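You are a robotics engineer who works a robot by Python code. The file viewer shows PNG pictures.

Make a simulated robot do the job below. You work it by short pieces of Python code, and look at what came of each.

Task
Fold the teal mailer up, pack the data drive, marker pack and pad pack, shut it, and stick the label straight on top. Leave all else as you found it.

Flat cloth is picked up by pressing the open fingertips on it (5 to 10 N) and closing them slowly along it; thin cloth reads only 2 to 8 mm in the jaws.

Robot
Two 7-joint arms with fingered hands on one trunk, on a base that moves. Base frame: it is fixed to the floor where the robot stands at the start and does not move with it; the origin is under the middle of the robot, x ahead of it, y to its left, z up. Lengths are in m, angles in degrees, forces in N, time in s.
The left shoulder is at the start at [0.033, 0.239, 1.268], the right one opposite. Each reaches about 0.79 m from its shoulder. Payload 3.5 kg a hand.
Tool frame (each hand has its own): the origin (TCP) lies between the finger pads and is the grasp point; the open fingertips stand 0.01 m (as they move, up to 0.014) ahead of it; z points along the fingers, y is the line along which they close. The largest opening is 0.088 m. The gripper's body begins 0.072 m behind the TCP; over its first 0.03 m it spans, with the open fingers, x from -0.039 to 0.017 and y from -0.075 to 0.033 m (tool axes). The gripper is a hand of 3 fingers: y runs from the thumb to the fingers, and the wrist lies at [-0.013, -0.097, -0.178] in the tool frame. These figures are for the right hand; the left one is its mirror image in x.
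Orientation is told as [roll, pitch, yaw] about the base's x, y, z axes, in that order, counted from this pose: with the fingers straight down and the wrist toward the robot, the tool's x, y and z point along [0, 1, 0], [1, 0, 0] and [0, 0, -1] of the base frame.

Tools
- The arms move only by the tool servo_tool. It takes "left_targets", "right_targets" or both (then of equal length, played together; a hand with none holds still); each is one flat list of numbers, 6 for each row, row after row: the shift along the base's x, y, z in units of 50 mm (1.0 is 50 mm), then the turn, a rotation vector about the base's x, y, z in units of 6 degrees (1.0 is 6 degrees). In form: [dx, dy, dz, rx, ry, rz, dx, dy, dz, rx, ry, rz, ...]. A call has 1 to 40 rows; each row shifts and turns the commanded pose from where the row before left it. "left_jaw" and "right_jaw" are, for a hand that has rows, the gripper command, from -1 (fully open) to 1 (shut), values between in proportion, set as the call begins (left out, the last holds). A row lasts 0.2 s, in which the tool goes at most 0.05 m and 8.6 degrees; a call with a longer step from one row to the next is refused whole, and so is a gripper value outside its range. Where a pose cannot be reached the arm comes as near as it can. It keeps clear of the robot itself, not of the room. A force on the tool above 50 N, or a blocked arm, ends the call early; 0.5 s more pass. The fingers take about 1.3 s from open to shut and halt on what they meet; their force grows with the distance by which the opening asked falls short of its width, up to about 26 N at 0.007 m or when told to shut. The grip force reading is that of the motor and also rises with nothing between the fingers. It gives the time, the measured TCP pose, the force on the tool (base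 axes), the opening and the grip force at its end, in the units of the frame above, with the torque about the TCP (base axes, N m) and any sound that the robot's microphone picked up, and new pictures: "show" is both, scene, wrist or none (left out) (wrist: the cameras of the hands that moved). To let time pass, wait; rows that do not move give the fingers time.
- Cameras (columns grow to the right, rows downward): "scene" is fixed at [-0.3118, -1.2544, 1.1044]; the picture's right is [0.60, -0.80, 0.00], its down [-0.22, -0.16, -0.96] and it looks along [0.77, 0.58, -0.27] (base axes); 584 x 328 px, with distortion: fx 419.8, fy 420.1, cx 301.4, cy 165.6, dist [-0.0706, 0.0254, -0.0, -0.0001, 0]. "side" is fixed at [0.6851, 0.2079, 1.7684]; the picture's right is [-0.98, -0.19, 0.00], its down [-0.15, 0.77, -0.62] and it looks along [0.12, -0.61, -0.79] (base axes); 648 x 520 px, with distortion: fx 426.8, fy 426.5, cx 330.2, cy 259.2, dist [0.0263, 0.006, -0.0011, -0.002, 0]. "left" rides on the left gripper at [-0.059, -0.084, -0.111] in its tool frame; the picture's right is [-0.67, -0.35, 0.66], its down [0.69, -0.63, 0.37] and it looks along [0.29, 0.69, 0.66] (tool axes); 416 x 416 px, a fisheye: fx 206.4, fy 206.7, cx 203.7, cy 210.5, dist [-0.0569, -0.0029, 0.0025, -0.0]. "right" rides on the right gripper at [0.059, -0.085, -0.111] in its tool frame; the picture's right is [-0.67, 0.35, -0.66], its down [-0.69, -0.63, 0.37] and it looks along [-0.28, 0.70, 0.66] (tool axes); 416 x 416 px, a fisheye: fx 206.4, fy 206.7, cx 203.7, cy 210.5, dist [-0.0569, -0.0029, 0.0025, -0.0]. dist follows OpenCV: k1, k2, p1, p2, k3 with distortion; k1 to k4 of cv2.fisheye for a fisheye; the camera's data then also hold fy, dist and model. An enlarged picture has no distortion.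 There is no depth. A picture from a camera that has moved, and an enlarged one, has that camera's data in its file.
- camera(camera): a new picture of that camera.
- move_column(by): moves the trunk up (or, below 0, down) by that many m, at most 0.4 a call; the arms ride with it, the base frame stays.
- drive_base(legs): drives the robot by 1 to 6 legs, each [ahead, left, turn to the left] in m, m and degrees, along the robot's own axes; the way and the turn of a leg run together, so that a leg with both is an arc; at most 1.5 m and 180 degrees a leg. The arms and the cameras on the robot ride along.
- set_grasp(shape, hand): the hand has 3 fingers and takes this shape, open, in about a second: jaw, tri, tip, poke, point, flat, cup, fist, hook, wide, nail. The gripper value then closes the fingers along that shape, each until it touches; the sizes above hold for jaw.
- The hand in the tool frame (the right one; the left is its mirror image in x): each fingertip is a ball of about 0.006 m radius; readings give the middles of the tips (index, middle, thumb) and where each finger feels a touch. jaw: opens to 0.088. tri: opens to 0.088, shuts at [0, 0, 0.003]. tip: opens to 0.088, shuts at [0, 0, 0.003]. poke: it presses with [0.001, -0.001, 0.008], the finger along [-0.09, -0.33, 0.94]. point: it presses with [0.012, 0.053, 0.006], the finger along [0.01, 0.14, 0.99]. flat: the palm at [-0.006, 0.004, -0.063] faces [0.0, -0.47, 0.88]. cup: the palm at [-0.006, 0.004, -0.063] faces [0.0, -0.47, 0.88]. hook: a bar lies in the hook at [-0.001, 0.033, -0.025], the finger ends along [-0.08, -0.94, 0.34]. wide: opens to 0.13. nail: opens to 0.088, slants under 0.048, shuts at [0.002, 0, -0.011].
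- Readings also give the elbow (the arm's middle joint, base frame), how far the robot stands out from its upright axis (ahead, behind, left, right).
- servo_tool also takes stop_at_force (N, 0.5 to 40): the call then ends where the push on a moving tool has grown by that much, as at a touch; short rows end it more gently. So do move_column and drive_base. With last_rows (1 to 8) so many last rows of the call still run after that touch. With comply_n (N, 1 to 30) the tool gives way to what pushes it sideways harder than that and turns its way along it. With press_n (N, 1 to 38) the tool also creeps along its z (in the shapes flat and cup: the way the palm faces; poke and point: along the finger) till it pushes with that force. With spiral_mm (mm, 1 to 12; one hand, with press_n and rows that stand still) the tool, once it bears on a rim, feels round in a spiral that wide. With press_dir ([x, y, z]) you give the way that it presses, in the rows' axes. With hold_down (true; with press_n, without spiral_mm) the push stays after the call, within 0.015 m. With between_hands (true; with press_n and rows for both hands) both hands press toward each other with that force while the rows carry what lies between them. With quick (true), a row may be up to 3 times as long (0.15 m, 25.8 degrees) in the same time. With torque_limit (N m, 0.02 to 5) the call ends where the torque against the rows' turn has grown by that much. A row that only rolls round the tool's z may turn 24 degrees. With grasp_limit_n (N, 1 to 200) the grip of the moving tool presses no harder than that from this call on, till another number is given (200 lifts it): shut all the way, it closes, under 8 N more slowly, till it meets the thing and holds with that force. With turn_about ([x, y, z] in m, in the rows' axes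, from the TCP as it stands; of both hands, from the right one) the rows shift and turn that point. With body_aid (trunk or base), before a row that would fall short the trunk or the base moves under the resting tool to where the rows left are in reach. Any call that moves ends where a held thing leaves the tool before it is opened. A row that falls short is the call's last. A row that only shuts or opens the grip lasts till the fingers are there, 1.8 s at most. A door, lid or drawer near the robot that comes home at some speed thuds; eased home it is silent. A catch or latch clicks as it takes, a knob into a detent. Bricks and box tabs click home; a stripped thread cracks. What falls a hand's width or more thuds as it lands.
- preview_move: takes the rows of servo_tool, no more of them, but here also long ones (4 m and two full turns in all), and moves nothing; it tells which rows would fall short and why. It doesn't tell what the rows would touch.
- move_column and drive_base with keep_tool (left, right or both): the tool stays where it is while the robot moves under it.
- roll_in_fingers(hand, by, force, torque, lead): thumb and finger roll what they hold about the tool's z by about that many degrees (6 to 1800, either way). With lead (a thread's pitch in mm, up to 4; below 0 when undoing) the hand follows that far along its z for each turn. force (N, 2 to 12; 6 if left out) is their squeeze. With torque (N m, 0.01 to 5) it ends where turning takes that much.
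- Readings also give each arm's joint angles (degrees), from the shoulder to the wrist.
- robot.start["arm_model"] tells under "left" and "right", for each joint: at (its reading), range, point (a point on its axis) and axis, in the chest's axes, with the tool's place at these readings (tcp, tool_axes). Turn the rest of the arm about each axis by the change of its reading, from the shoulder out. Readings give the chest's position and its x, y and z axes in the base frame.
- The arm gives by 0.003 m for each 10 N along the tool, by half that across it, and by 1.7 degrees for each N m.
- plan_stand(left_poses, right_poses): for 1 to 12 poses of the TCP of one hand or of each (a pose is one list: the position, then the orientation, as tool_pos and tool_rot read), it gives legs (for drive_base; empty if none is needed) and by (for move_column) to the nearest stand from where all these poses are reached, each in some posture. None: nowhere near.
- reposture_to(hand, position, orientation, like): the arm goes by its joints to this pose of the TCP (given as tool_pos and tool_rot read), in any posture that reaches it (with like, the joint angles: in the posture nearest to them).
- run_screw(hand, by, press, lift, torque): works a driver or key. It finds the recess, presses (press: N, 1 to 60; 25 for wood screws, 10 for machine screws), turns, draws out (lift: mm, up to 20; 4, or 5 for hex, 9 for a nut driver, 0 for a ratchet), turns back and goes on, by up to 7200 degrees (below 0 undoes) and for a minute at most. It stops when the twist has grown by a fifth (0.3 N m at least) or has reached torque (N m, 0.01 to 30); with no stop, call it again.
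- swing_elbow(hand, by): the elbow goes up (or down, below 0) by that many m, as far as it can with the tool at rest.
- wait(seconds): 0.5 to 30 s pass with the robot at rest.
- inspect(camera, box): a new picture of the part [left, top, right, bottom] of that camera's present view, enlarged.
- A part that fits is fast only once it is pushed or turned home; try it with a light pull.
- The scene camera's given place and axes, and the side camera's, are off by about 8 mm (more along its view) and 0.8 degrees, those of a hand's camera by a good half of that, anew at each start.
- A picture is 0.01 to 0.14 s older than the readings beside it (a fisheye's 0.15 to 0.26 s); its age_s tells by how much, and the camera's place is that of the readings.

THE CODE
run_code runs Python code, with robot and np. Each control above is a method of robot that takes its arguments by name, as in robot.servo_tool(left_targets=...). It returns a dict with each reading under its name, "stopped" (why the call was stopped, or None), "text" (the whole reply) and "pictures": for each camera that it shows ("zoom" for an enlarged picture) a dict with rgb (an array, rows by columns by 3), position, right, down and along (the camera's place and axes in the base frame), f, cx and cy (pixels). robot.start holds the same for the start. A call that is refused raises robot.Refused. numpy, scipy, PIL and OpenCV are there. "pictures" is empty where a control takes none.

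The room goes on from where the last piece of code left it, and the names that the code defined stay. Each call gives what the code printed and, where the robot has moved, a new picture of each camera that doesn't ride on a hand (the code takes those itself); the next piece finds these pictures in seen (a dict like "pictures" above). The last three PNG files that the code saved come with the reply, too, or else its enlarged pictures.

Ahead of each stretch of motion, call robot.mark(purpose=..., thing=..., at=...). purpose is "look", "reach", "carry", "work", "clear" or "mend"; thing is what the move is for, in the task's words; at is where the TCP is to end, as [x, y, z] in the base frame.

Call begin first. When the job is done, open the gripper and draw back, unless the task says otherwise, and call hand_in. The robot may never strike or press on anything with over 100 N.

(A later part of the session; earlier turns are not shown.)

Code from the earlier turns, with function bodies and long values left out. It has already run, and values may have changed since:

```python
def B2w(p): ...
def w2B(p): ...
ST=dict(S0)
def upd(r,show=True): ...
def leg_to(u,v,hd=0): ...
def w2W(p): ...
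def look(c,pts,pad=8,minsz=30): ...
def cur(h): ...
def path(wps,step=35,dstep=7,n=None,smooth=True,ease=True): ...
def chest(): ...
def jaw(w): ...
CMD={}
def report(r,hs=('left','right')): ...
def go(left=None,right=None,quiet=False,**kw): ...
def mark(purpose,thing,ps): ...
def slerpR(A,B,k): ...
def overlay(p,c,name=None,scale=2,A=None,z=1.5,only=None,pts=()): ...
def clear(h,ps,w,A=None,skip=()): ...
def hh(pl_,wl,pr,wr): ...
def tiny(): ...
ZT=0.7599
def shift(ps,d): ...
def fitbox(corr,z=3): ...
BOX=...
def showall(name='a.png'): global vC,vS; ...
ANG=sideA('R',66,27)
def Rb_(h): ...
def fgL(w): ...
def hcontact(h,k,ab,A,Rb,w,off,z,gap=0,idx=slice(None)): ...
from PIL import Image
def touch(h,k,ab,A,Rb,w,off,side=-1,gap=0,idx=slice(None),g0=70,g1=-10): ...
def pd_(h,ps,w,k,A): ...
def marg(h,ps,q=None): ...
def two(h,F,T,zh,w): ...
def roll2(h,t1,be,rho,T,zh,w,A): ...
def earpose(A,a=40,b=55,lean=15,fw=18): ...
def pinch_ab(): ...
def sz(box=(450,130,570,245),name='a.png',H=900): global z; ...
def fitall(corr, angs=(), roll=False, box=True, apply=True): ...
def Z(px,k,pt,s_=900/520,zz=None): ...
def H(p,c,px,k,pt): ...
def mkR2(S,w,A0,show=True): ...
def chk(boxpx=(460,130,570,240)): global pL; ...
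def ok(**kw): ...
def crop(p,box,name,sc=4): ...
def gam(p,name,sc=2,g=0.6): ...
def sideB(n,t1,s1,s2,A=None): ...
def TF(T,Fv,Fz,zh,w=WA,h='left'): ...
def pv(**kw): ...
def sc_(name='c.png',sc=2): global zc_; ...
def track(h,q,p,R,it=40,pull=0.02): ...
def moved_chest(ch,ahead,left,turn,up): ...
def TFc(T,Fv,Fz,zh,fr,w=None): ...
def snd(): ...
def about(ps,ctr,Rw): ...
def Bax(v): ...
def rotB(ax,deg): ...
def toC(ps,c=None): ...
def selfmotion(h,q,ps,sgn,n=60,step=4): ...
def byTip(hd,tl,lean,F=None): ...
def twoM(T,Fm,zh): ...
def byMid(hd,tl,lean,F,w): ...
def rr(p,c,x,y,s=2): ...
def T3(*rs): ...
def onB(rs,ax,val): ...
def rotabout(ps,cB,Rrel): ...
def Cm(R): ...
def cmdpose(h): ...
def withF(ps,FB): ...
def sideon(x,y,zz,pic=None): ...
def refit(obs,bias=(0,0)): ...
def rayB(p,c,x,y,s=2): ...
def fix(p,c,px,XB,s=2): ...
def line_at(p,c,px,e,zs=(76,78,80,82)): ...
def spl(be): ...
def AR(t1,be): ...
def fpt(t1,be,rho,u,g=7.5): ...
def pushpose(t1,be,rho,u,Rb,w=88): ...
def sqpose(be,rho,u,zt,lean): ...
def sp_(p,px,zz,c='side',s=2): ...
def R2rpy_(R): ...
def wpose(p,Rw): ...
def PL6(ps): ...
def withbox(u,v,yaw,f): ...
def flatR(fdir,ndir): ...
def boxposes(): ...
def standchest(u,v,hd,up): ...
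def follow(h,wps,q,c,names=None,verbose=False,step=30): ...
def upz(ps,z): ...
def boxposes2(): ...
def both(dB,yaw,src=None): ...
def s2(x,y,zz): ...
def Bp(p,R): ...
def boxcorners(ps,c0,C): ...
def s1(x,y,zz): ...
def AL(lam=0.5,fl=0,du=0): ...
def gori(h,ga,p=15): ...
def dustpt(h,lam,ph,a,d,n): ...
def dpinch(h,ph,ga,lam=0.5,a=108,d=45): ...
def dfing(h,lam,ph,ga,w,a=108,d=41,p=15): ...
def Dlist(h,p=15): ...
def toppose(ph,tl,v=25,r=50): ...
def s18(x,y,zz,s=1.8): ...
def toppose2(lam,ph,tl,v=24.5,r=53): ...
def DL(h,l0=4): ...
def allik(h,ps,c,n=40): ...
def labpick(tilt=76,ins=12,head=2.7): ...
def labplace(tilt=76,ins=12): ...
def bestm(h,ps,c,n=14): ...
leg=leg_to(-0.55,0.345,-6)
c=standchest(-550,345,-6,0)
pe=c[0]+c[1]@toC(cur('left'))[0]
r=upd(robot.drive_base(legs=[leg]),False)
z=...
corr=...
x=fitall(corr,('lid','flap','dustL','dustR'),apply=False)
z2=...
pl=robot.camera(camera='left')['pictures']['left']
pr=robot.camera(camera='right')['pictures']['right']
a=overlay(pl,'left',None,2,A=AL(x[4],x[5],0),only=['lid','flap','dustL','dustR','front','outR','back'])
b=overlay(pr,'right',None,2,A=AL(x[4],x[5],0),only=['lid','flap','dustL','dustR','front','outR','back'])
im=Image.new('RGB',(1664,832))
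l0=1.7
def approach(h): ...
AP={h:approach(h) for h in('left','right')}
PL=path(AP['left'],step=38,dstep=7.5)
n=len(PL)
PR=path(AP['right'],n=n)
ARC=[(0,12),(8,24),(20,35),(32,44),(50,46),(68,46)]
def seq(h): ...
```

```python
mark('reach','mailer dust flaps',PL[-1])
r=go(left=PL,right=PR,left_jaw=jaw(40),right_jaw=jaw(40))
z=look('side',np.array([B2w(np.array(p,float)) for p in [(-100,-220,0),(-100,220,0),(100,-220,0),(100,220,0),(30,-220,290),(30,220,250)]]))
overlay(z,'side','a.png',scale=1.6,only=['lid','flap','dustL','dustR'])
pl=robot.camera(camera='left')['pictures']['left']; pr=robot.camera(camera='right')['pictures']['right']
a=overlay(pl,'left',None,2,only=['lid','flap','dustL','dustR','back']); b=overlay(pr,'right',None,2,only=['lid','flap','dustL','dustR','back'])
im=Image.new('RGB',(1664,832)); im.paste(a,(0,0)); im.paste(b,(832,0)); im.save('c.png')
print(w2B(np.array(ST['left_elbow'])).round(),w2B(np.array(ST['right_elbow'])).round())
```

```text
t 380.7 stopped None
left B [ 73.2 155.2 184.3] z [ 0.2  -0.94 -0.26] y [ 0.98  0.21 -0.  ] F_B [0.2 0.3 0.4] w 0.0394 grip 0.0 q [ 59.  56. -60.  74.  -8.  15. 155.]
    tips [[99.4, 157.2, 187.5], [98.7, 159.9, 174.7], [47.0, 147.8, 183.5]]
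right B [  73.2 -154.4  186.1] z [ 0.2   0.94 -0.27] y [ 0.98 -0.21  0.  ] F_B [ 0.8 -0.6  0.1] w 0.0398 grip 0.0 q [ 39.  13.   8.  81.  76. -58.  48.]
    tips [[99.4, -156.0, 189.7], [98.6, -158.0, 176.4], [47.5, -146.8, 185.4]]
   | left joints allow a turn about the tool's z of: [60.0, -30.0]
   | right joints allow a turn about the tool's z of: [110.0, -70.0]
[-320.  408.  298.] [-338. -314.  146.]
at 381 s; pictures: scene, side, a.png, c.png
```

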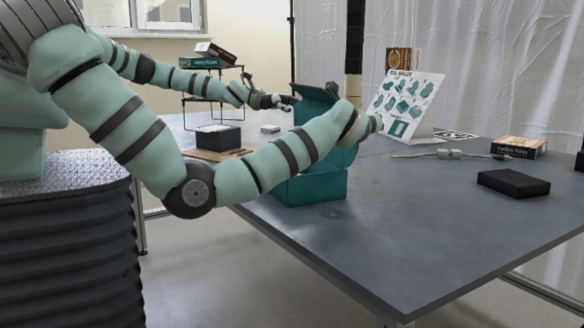

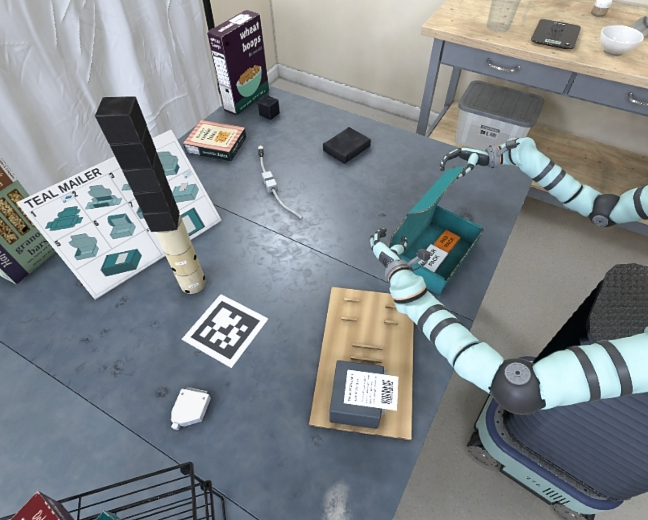

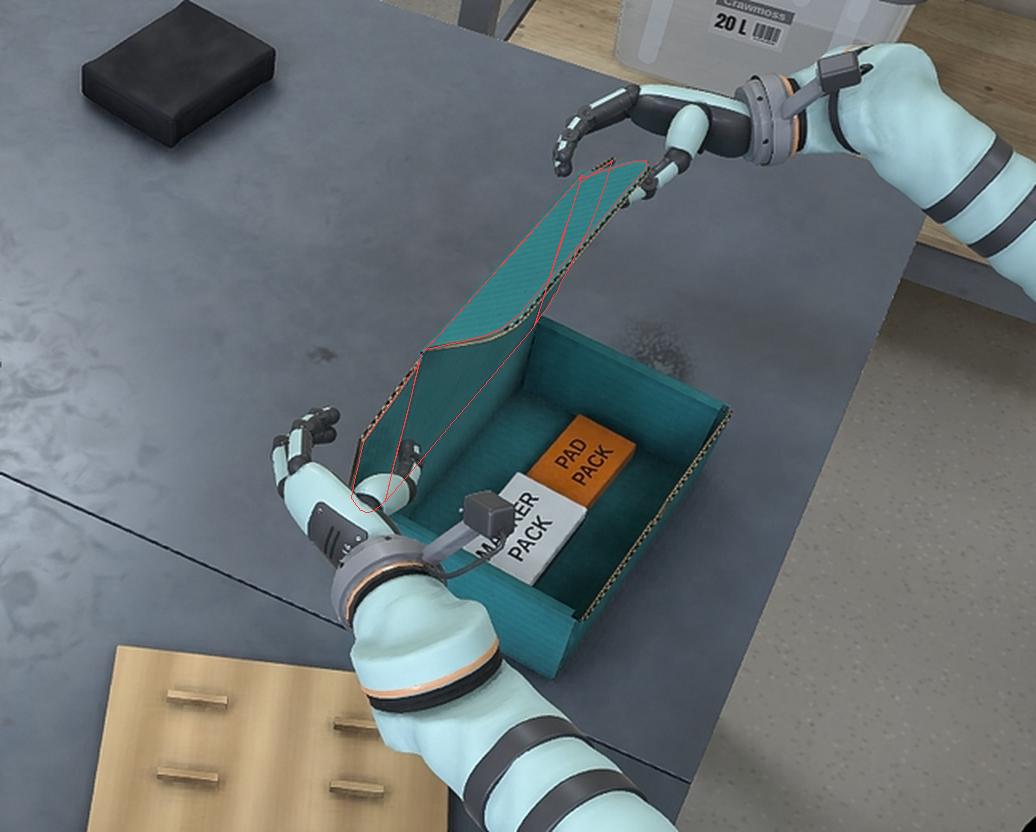

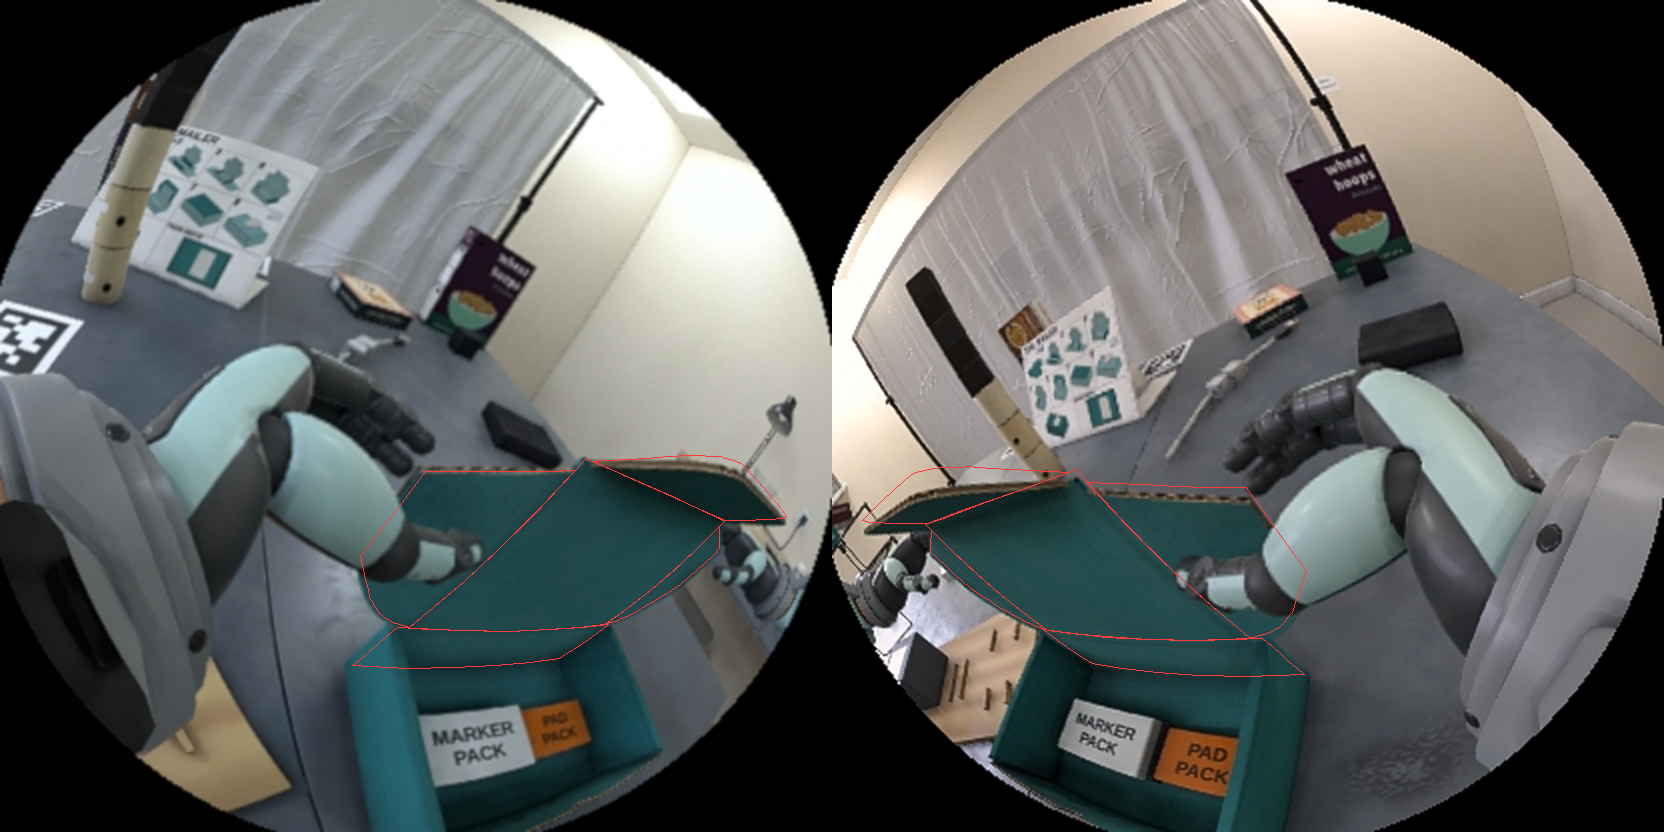

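```python
FA={h:path([cur(h)]+[dpinch(h,f,g,l0) for f,g in ARC[1:]],step=7,dstep=4.5,n=14) for h in('left','right')}
FB={h:path([dpinch(h,68,46,l0),dfing(h,l0,103,42,46)],n=5,ease=False) for h in('left','right')}
FC={h:[dfing(h,l,103,42,46) for l in np.linspace(l0,56,12)[1:]] for h in('left','right')}
good=ok(left=FA['left']+FB['left']+FC['left'],right=FA['right']+FB['right']+FC['right']); print(good)
ch=chest()
for h in('left','right'):
    out,q2=follow(h,[cur(h)]+seq(h)[1:],np.array(ST[h+'_joint angles'],float),ch,verbose=True)
if good:
    mark('work','mailer dust flaps',cur('left'))
    r=go(left=[cur('left')],right=[cur('right')],left_jaw=1,right_jaw=1,grasp_limit_n=18)
```

```text
True
0 err 0.0 margin 13 [ 53.  57. -54.  87.  -2.  -9. 159.] elbowC [262. 446. -72.] wristC [507. 297. -95.]
1 err 0.0 margin 10 [ 46.  53. -47.  96.   1. -31. 162.] elbowC [ 251.  442. -103.] wristC [ 476.  263. -100.]
2 err 0.0 margin 8 [ 41.  48. -42. 101.   1. -48. 164.] elbowC [ 247.  426. -134.] wristC [ 455.  230. -103.]
3 err 0.0 margin 8 [ 39.  45. -40. 104.   1. -53. 164.] elbowC [ 243.  418. -148.] wristC [ 442.  215. -106.]
4 err 0.0 margin 9 [ 39.  43. -40. 106.   1. -56. 163.] elbowC [ 243.  411. -156.] wristC [ 434.  203. -107.]
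5 err 0.0 margin 10 [ 38.  40. -41. 109.   1. -57. 161.] elbowC [ 243.  400. -168.] wristC [ 416.  178. -108.]
6 err 0.0 margin 11 [ 33.  40. -40. 113.  -2. -58. 161.] elbowC [ 224.  403. -183.] wristC [ 394.  179. -124.]
7 err 0.0 margin 11 [ 28.  39. -40. 115.  -7. -57. 161.] elbowC [ 202.  402. -202.] wristC [ 376.  180. -148.]
8 err 0.0 margin 11 [ 23.  37. -40. 114. -13. -53. 161.] elbowC [ 181.  397. -220.] wristC [ 364.  180. -176.]
9 err 0.0 margin 10 [ 21.  35. -40. 112. -19. -50. 162.] elbowC [ 169.  392. -230.] wristC [ 360.  180. -198.]
0 err 0.0 margin 29 [ 34.   6.   9.  90.  55. -52.  60.] elbowC [ 239. -254. -231.] wristC [ 493. -254.  -97.]
1 err 0.0 margin 18 [ 30.  -5.  11.  98.  34. -51.  69.] elbowC [ 216. -204. -246.] wristC [ 465. -218. -102.]
2 err 0.0 margin 9 [ 28. -14.  13. 102.  16. -48.  73.] elbowC [ 197. -156. -247.] wristC [ 445. -184. -105.]
3 err 0.0 margin 5 [ 26. -18.  11. 104.  10. -47.  75.] elbowC [ 184. -139. -248.] wristC [ 433. -168. -107.]
4 err 0.0 margin 3 [ 25. -20.  10. 105.   8. -46.  75.] elbowC [ 176. -130. -248.] wristC [ 426. -156. -108.]
5 err 0.0 margin 2 [ 21. -21.   4. 108.   8. -47.  76.] elbowC [ 159. -123. -253.] wristC [ 408. -130. -109.]
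6 err 0.0 margin 2 [ 15. -21.  -0. 111.   7. -46.  75.] elbowC [ 135. -125. -263.] wristC [ 387. -130. -126.]
7 err 0.0 margin 3 [  9. -20.  -4. 112.   6. -42.  76.] elbowC [ 109. -133. -274.] wristC [ 368. -129. -149.]
8 err 0.0 margin 4 [  5. -18.  -7. 111.   5. -36.  76.] elbowC [  89. -143. -281.] wristC [ 357. -129. -177.]
9 err 0.0 margin 7 [  3. -16.  -8. 109.   4. -31.  76.] elbowC [  79. -150. -285.] wristC [ 353. -129. -199.]
t 383.2 stopped None
left B [ 73.2 154.6 184.1] z [ 0.2  -0.95 -0.26] y [0.98 0.21 0.  ] F_B [ 0.  -2.5 -0.2] w 0.0001 grip 17.3 q [ 59.  56. -60.  74.  -8.  15. 155.]
    tips [[76.6, 151.2, 189.1], [76.4, 155.0, 174.6], [65.7, 151.3, 183.3]]
right B [  74.1 -154.   185.1] z [ 0.2   0.94 -0.27] y [ 0.98 -0.21  0.  ] F_B [ 0.1  1.2 -0.2] w 0.0012 grip 18.2 q [ 39.  13.   8.  81.  76. -58.  48.]
    tips [[76.3, -150.5, 189.9], [77.6, -153.9, 176.6], [66.6, -150.5, 184.7]]
   | left_mean force: [-0.19, -0.28, -0.07]
   | left_touch: [[-0.0054, -0.0011, 0.0027], [0.0095, 0.0, 0.0023], [0.0003, -0.0033, 0.0037]]
   | right_mean force: [0.3, 0.31, -0.16]
   | right_touch: [[0.0051, -0.001, 0.0008], [-0.0094, 0.0, 0.0033], [0.0002, -0.0035, 0.0029]]
   | left joints allow a turn about the tool's z of: [60.0, -30.0]
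   | right joints allow a turn about the tool's z of: [110.0, -70.0]
at 383 s; pictures: scene, side
```

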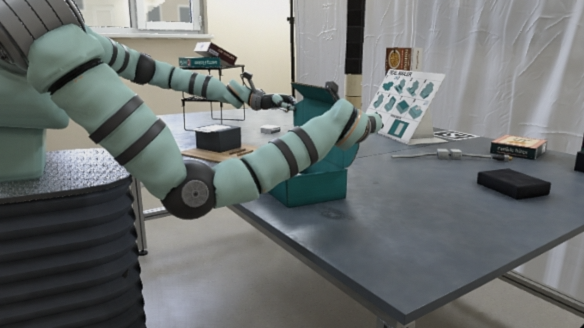

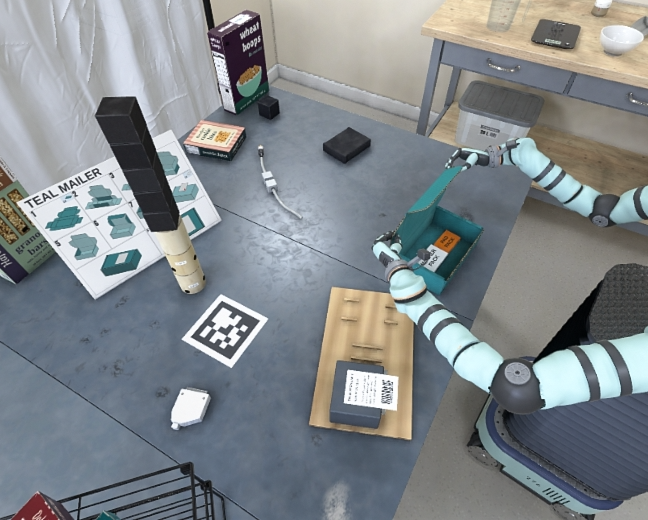

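```python
FA={h:path([cur(h)]+[dpinch(h,f,g,l0) for f,g in ARC[1:4]],n=9) for h in('left','right')}
mark('work','mailer dust flaps',FA['left'][-1])
if ok(**FA): r=go(**FA)
def views3(A=None,only=('lid','flap','dustL','dustR','back','front')):
    global z,pl,pr
    z=look('side',np.array([B2w(np.array(p,float)) for p in [(-120,-200,0),(-120,200,0),(100,-200,0),(100,200,0),(30,-200,280),(30,200,250)]]))
    overlay(z,'side','a.png',scale=2,A=A,only=only)
    pl=robot.camera(camera='left')['pictures']['left']; pr=robot.camera(camera='right')['pictures']['right']
    a=overlay(pl,'left',None,2,A=A,only=only); b=overlay(pr,'right',None,2,A=A,only=only)
    im=Image.new('RGB',(1664,832)); im.paste(a,(0,0)); im.paste(b,(832,0)); im.save('c.png')
views3(AL(l0,44.5,32))
print(ST['left_ft_torque'],ST['right_ft_torque'])
```

```text
t 385.5 stopped None
left B [ 47.9 152.  180.9] z [ 0.67 -0.69 -0.26] y [ 0.72  0.7  -0.  ] F_B [-0.4  3.2  0.5] w 0.0001 grip 18.4 q [ 35.  41. -30. 101.   6. -46. 148.]
    tips [[52.6, 150.9, 185.9], [52.6, 154.3, 171.0], [43.7, 145.7, 180.4]]
right B [  47.2 -149.4  184.3] z [ 0.68  0.69 -0.26] y [ 0.71 -0.7  -0.  ] F_B [ 1.3 -3.8  0.7] w 0.0003 grip 17.7 q [ 27.  -2.   1. 102.  10. -48.  94.]
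    tips [[51.2, -147.5, 193.5], [51.3, -152.4, 173.7], [43.1, -143.7, 183.5]]
   | left_touch: [[-0.0061, -0.0003, 0.0011], [0.0096, 0.0014, 0.0033], [0.0004, -0.0042, 0.0022]]
   | right_touch: [[0.0098, -0.0008, 0.0009], [-0.0098, 0.0012, 0.0038], [0.001, -0.003, 0.0024]]
   | left joints allow a turn about the tool's z of: [40.0, -150.0]
   | right joints allow a turn about the tool's z of: [20.0, -310.0]
[-0.05, 0.01, -0.1] [0.04, -0.01, 0.03]
at 385 s; pictures: scene, side, a.png, c.png
```

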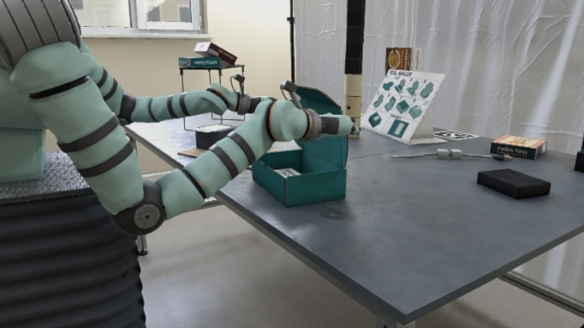

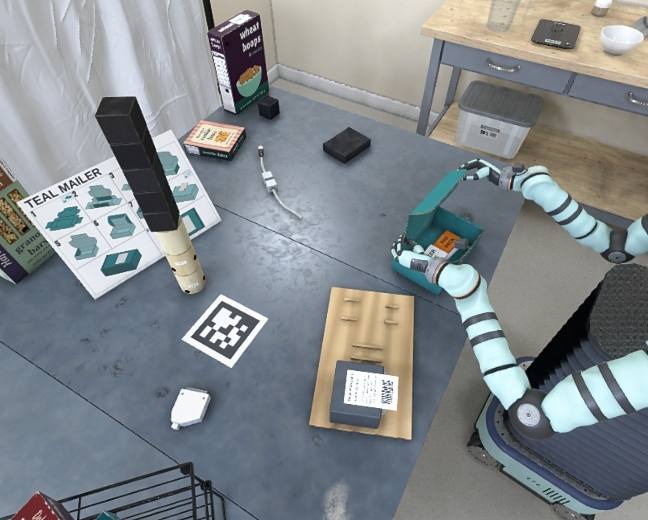

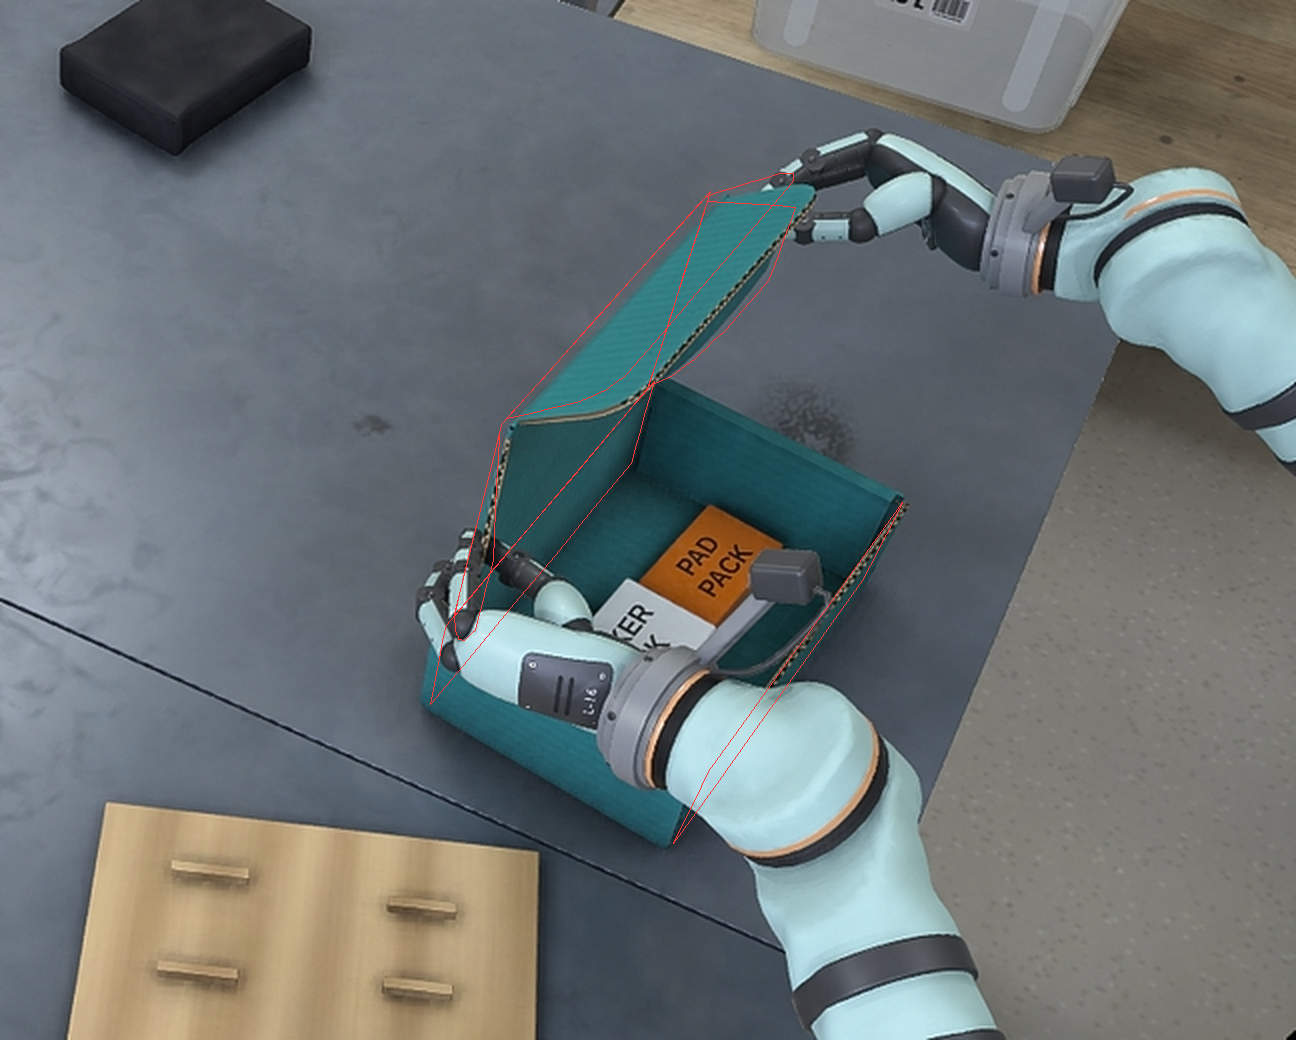

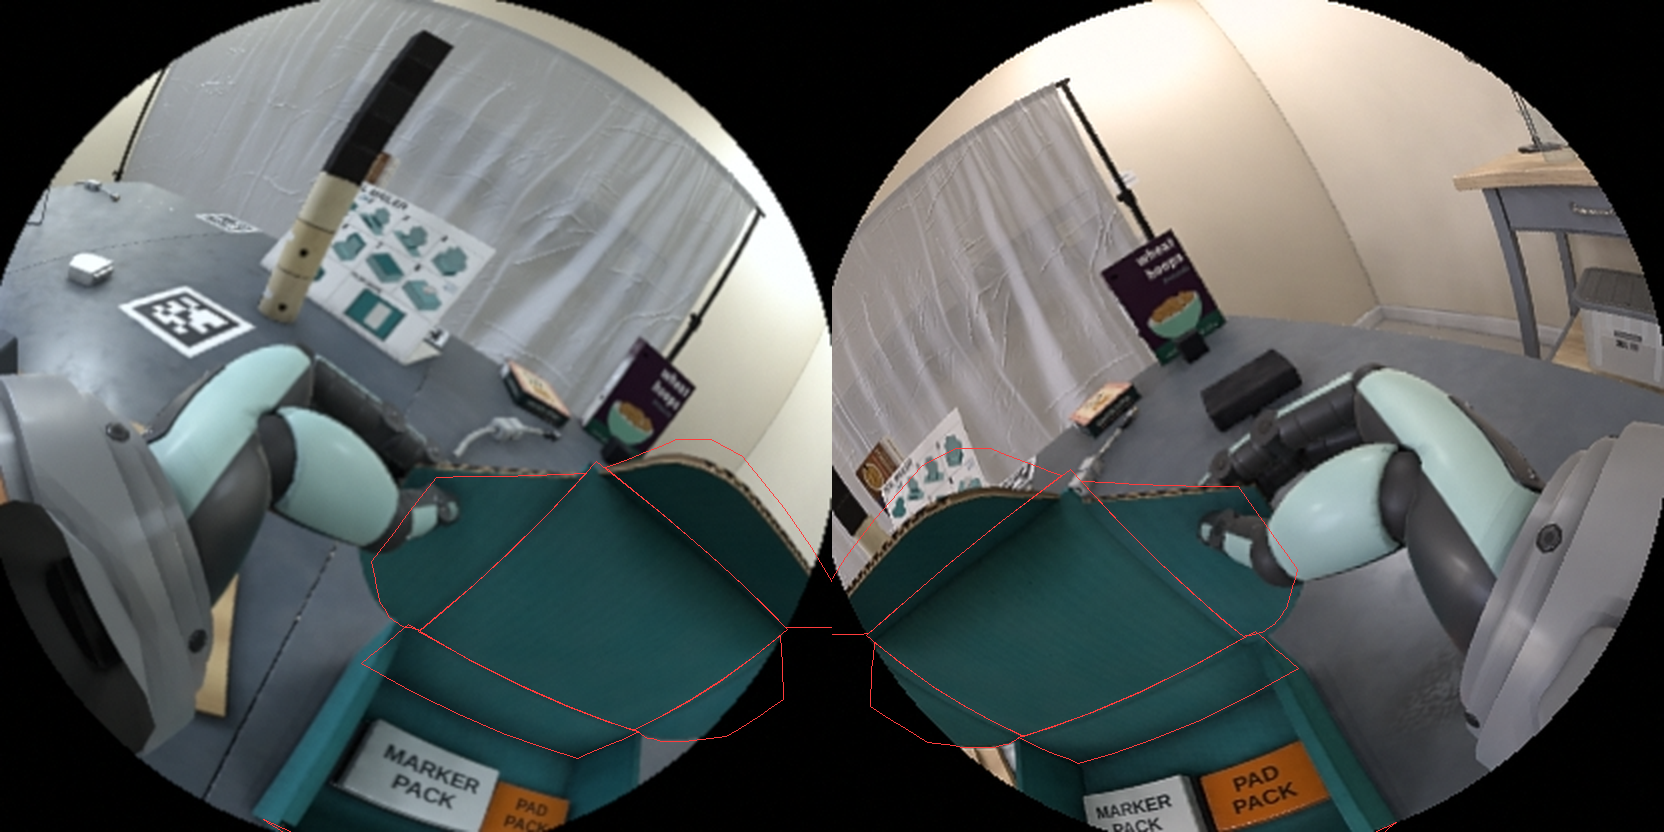

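```python
FA={h:path([cur(h)]+[dpinch(h,f,g,2.5) for f,g in[(50,46),(60,46),(72,46)]],n=7) for h in('left','right')}
mark('work','mailer dust flaps',FA['left'][-1])
print([w2B(FA[h][-1][0]).round(1) for h in FA])
if ok(**FA): r=go(**FA)
views3(AL(2.5,44.5,70))
print(ST['left_ft_torque'],ST['right_ft_torque'])
```

```text
[array([ 27.4, 124.8, 181.3]), array([  27.4, -124.8,  181.3])]
t 387.5 stopped None
left B [ 28.1 128.1 181.4] z [ 0.7  -0.66 -0.26] y [0.69 0.73 0.01] F_B [0.7 8.  0.3] w 0.0001 grip 18.1 q [ 32.  33. -28. 106.   3. -53. 146.]
    tips [[32.9, 126.7, 185.2], [29.2, 129.4, 170.2], [23.6, 120.1, 181.4]]
right B [  28.1 -127.7  180.7] z [ 0.7   0.67 -0.26] y [ 0.69 -0.72  0.01] F_B [  0.3 -10.2   3.7] w 0.0019 grip 18.7 q [ 24.   1.  -9. 106.  -1. -51. 111.]
    tips [[31.7, -128.7, 183.4], [30.9, -129.5, 171.1], [24.3, -119.9, 182.3]]
   | left_touch: [[-0.0045, 0.0001, 0.0043], [0.014, -0.0011, 0.0073], [-0.0006, -0.006, -0.0037]]
   | right_touch: [[0.0029, 0.0002, 0.0032], [-0.0065, 0.0008, 0.0078], [0.003, -0.004, -0.0002]]
   | left joints allow a turn about the tool's z of: [40.0, -80.0]
   | right joints allow a turn about the tool's z of: [20.0, -300.0]
[0.08, -0.13, 0.29] [-0.09, 0.07, -0.22]
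at 387 s; pictures: scene, side, a.png, c.png
```

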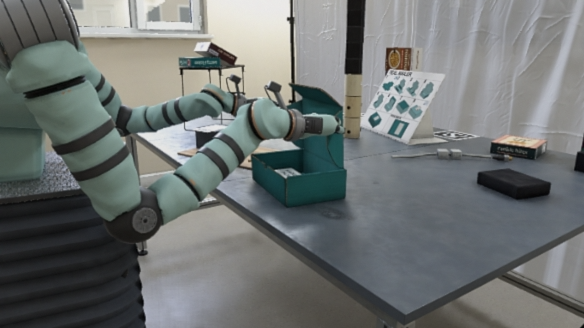

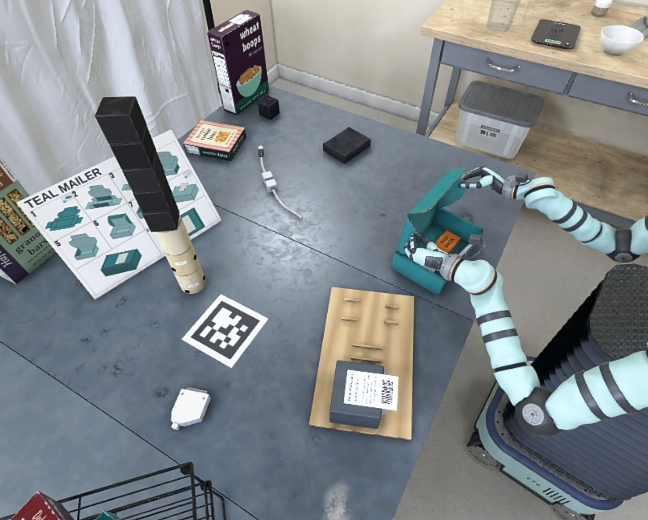

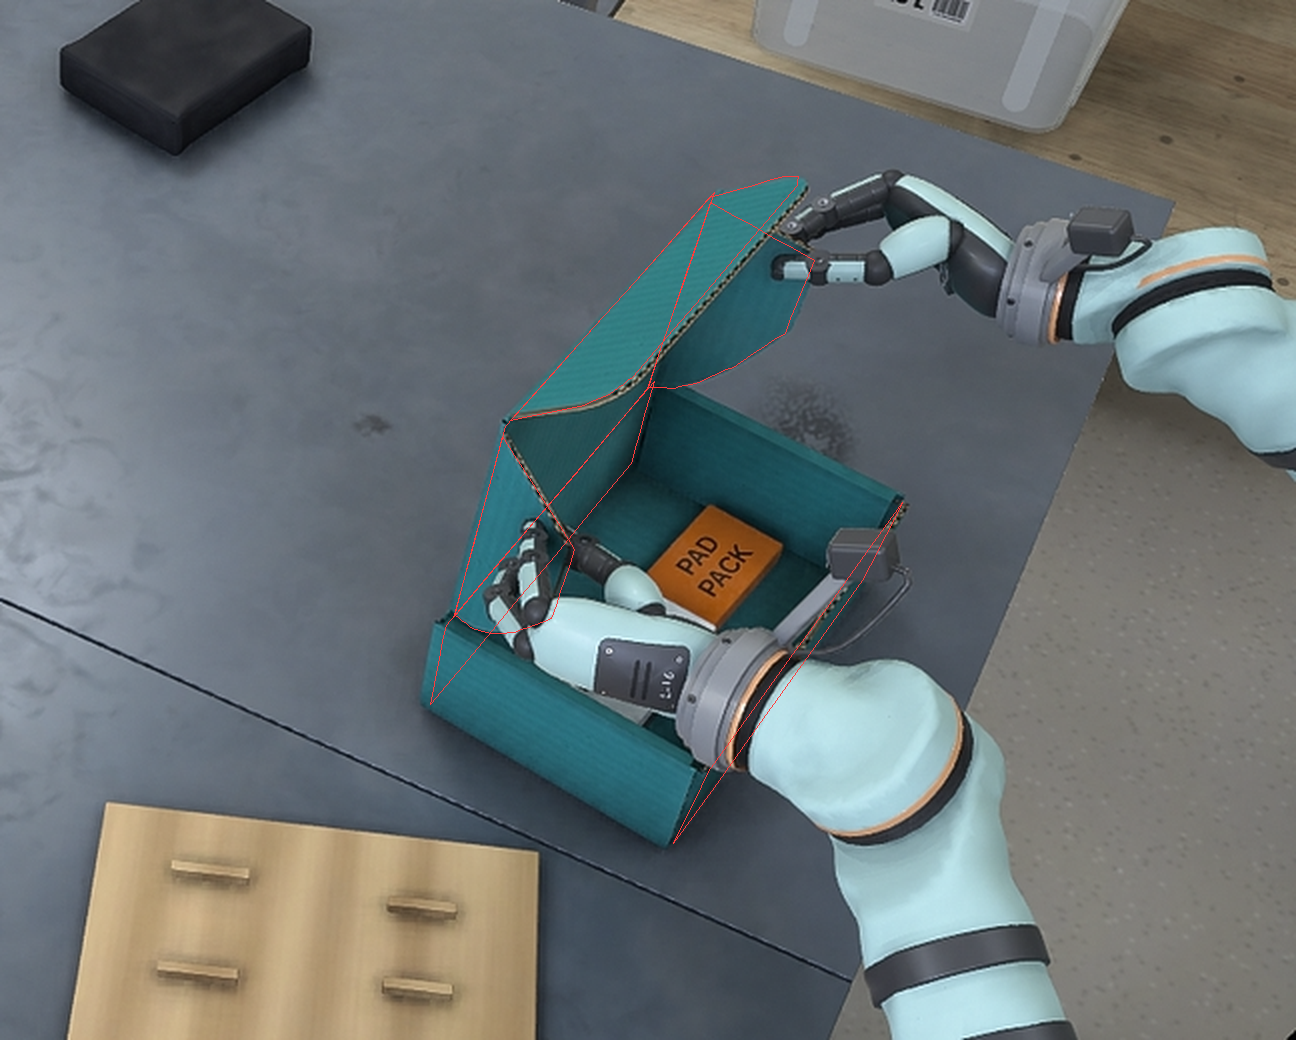

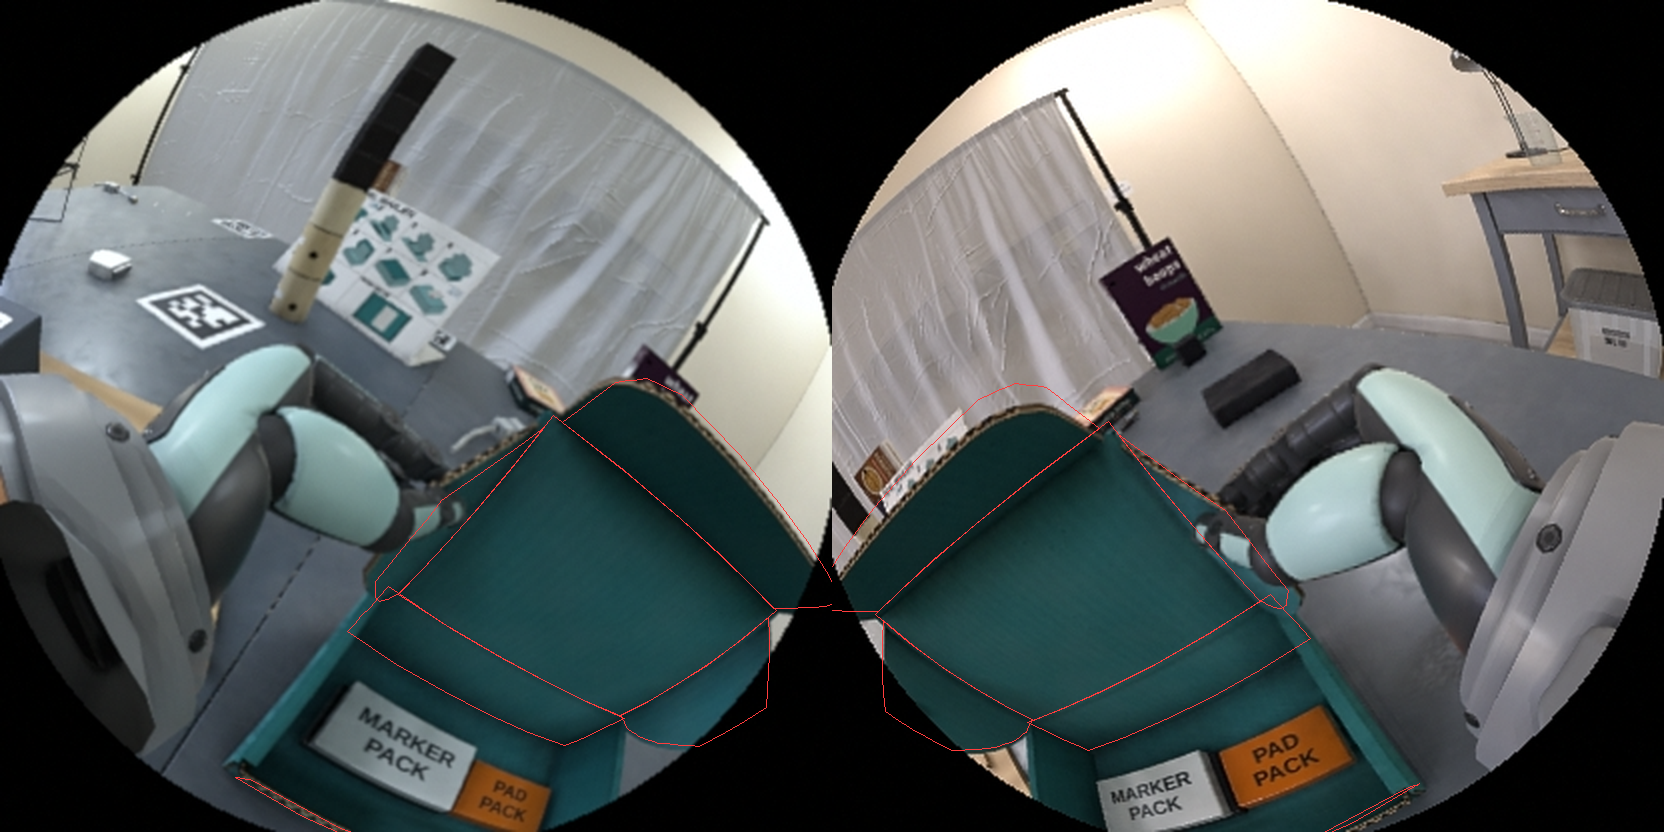

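```python
l1=2.5
def fb(h):
    out=[]
    for t,ph in zip((0.2,0.4,0.6,0.8,1.0,1.2),(71,77,85,93,100,104)):
        w=min(46,68*t); out.append(dfing(h,l1,ph,46-4*t/1.2,w,d=43-2*t/1.2))
    return out
FB={h:fb(h) for h in('left','right')}
print([w2B(p[0]).round(1).tolist() for p in FB['left']])
for h in FB: CMD[h]=cmdpose(h)
mark('work','mailer dust flaps',FB['left'][-1])
if ok(**FB): r=go(**FB,left_jaw=jaw(46),right_jaw=jaw(46))
views3(AL(l1,44.5,102))
```

```text
[[23.5, 122.3, 183.5], [16.8, 113.5, 183.4], [9.9, 103.3, 183.3], [6.8, 95.9, 183.3], [6.4, 91.1, 183.3], [6.5, 88.5, 183.3]]
t 389.2 stopped None
left B [  6.8  84.8 184.4] z [ 0.64 -0.72 -0.26] y [ 0.75  0.66 -0.  ] F_B [ 0.5  2.1 -0.6] w 0.0491 grip 0.0 q [ 32.  32. -30. 109.   4. -54. 145.]
    tips [[33.9, 102.9, 187.5], [29.8, 104.6, 174.6], [-14.9, 63.6, 183.7]]
right B [  4.8 -86.1 183.2] z [ 0.64  0.72 -0.26] y [ 0.74 -0.67 -0.01] F_B [-0.9 -2.9  0.7] w 0.0485 grip 0.0 q [ 26.   8. -20. 108.  -2. -55. 124.]
    tips [[31.6, -104.4, 188.0], [28.5, -106.9, 172.4], [-16.4, -64.6, 182.4]]
   | left_touch: [[-0.0079, 0.034, 0.0085], -, -]
   | right_touch: [[0.007, 0.0318, 0.0071], [-0.0053, 0.0302, 0.0107], -]
   | left joints allow a turn about the tool's z of: [40.0, -80.0]
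   | right joints allow a turn about the tool's z of: [40.0, -300.0]
at 390 s; pictures: scene, side, a.png, c.png
```

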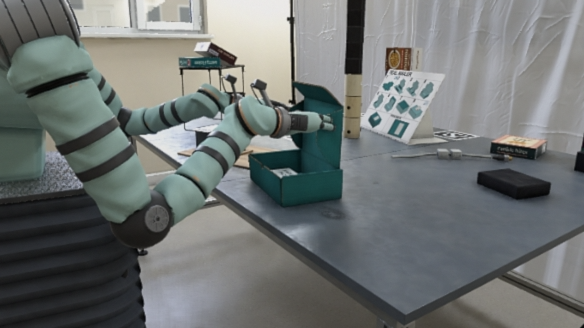

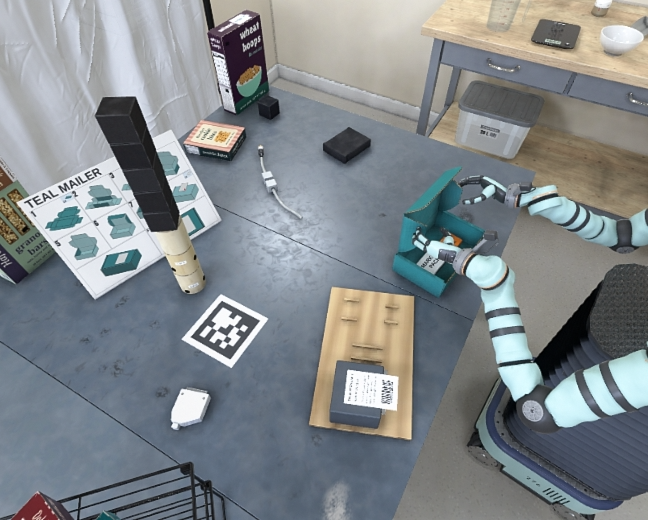

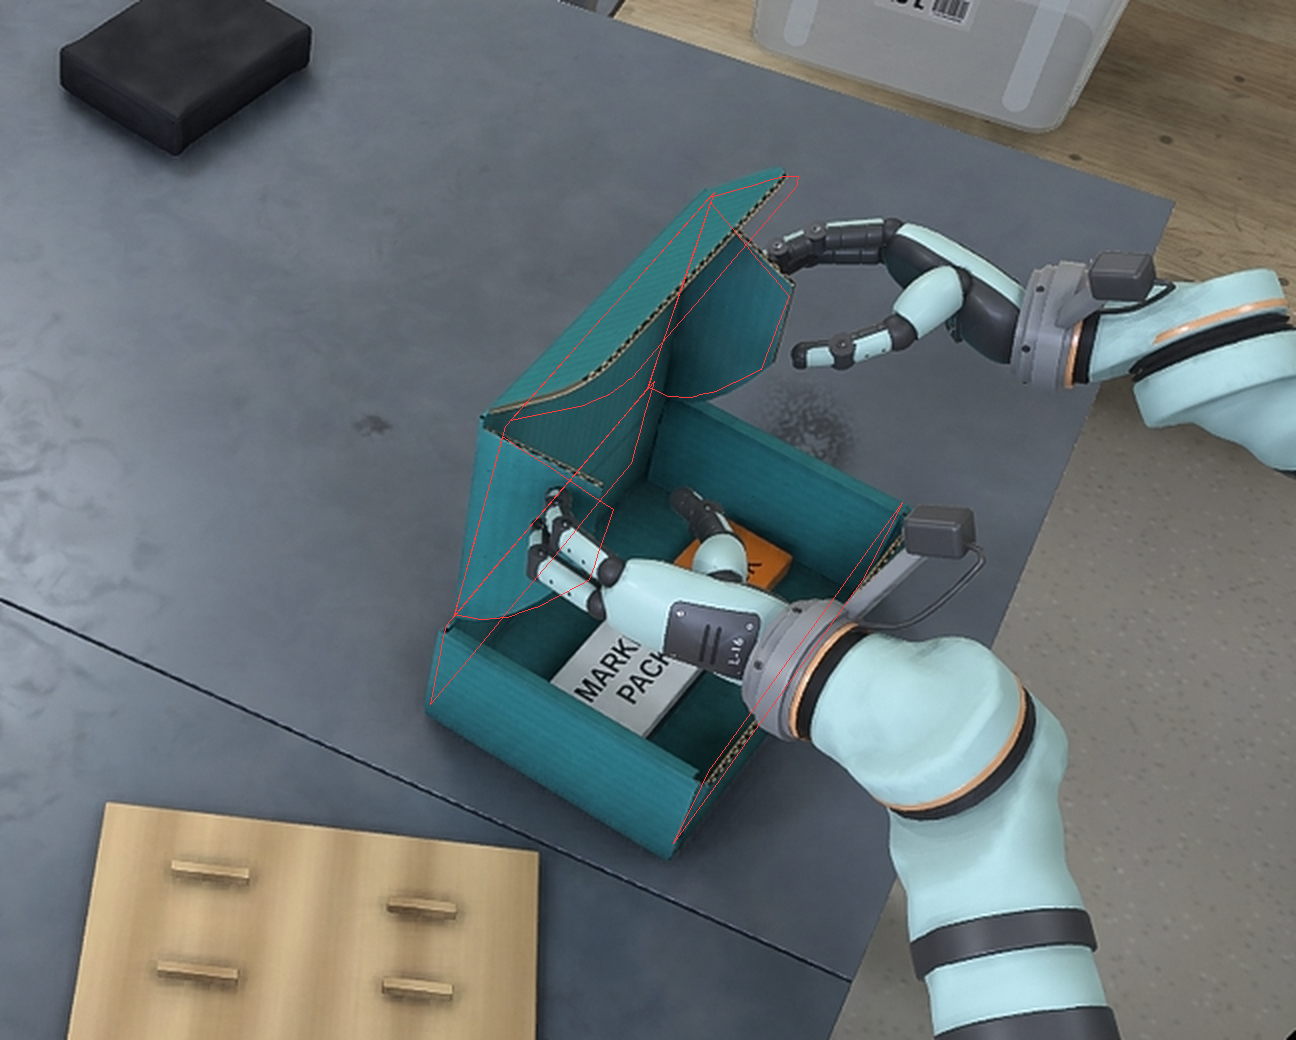

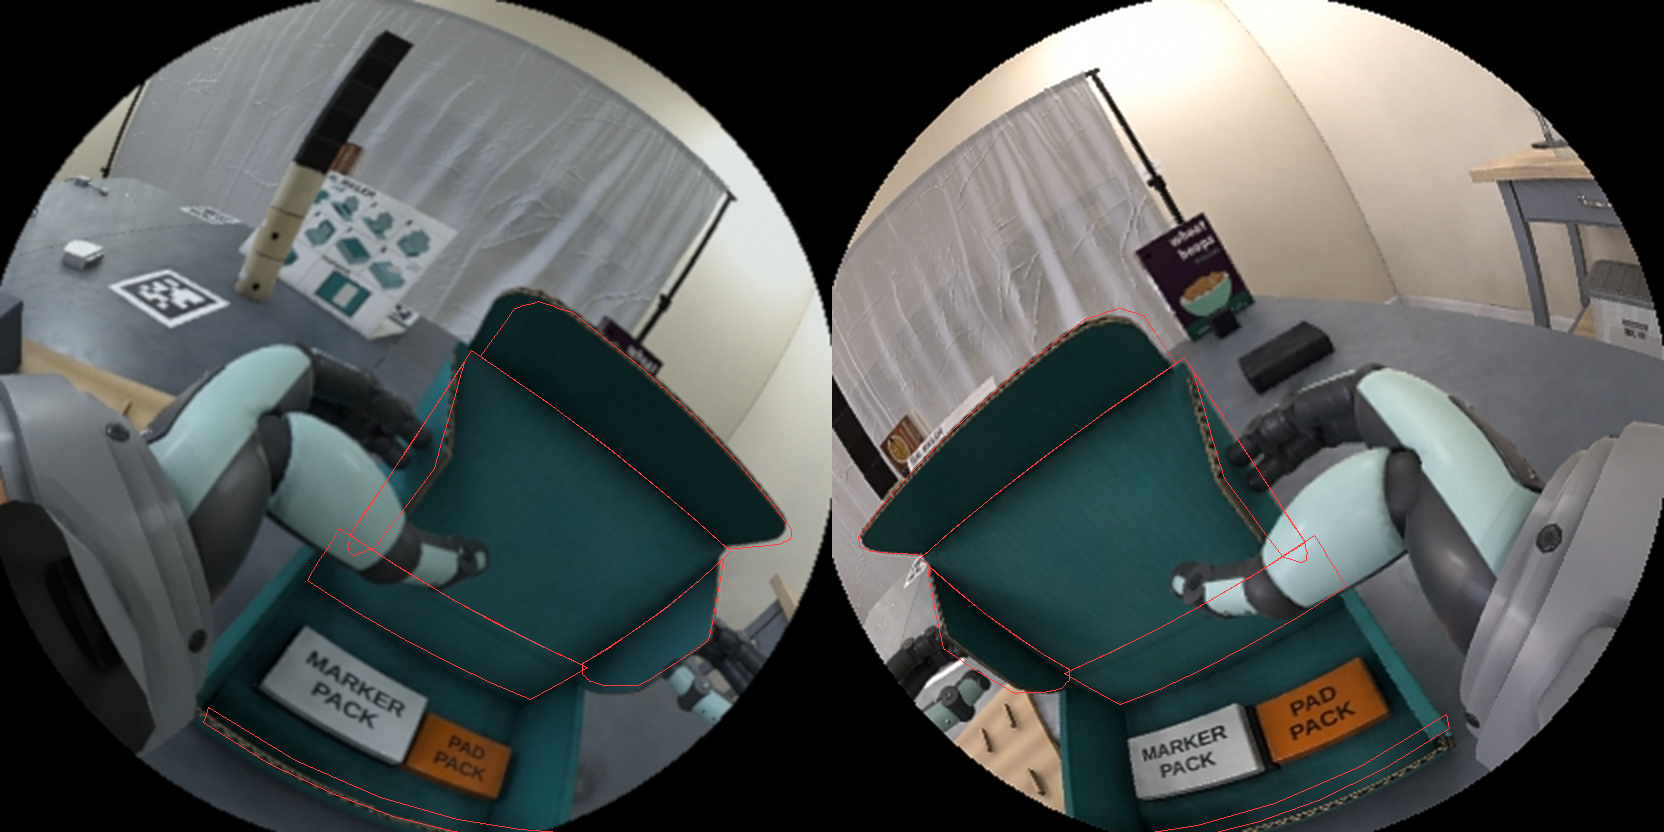

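```python
ANG.update(lid=0,dustL=105,dustR=102)
corr=[Z((426,712),'base',(78,119.5,2),2),Z((668,858),'base',(-78,119.5,2),2),Z((905,510),'base',(-78,-118,76),2),
      Z((483,416),'lid',(298,107.5,0),2),Z((706,190),'lid',(298,-107.5,0),2),
      Z((601,485),'dustL',(269,169,1.5),2),Z((794,283),'dustR',(269,-169,1.5),2),Z((776,362),'dustR',(214,-169,1.5),2),Z((785,175),'flap',(363,-85,1.5),2)]
x=fitall(corr,('lid','flap','dustL','dustR'),apply=True)
BOX['o']=B2w(np.array([1.,1.2,0])); BOX['o'][2]=ZT
report(ST)
zs=look('side',np.array([B2w(np.array(p,float)) for p in [(30,90,60),(30,130,60),(90,90,60),(90,130,60),(70,100,130),(30,100,130)]]),pad=4)
a=overlay(zs,'side',None,scale=1.3,only=['dustL','lid','spL'])
zr=look('side',np.array([B2w(np.array(p,float)) for p in [(30,-90,60),(30,-130,60),(90,-90,60),(90,-130,60),(70,-100,130),(30,-100,130)]]),pad=4)
b=overlay(zr,'side',None,scale=1.3,only=['dustR','lid','spR'])
im=Image.new('RGB',(a.width+b.width,max(a.height,b.height))); im.paste(a,(0,0)); im.paste(b,(a.width,0)); im.save('a.png')
z2=look('scene',np.array([B2w(np.array(p,float)) for p in [(-100,-140,0),(-100,140,0),(100,-140,0),(100,140,0),(30,-120,290),(30,120,290)]]))
overlay(z2,'scene','b.png',scale=2,only=['lid','flap','dustL','dustR','front','outR','back'])
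```

```text
du,dv,dyaw,roll [-5.7  4.  -2.1 -0. ] {'lid': -2.3, 'flap': 44.5, 'dustL': 111.0, 'dustR': 94.5} res [1.6 0.5 5.3 0.5 0.3 0.8 1.6 0.6 1.3]
t 389.2 stopped None
left B [  8.5  80.  184.4] z [ 0.67 -0.7  -0.26] y [ 0.72  0.69 -0.  ] F_B [ 0.4  2.2 -0.6] w 0.0491 grip 0.0 q [ 32.  32. -30. 109.   4. -54. 145.]
    tips [[34.9, 99.1, 187.5], [30.8, 100.7, 174.6], [-12.4, 58.0, 183.7]]
right B [ 12.8 -90.8 183.2] z [ 0.62  0.74 -0.26] y [ 0.77 -0.64 -0.01] F_B [-0.8 -2.9  0.7] w 0.0485 grip 0.0 q [ 26.   8. -20. 108.  -2. -55. 124.]
    tips [[40.3, -108.1, 188.0], [37.3, -110.8, 172.4], [-9.1, -70.1, 182.4]]
   | left_touch: [[-0.0079, 0.034, 0.0085], -, -]
   | right_touch: [[0.007, 0.0318, 0.0071], [-0.0053, 0.0302, 0.0107], -]
   | left joints allow a turn about the tool's z of: [40.0, -80.0]
   | right joints allow a turn about the tool's z of: [40.0, -300.0]
at 390 s; pictures: a.png, b.png
```

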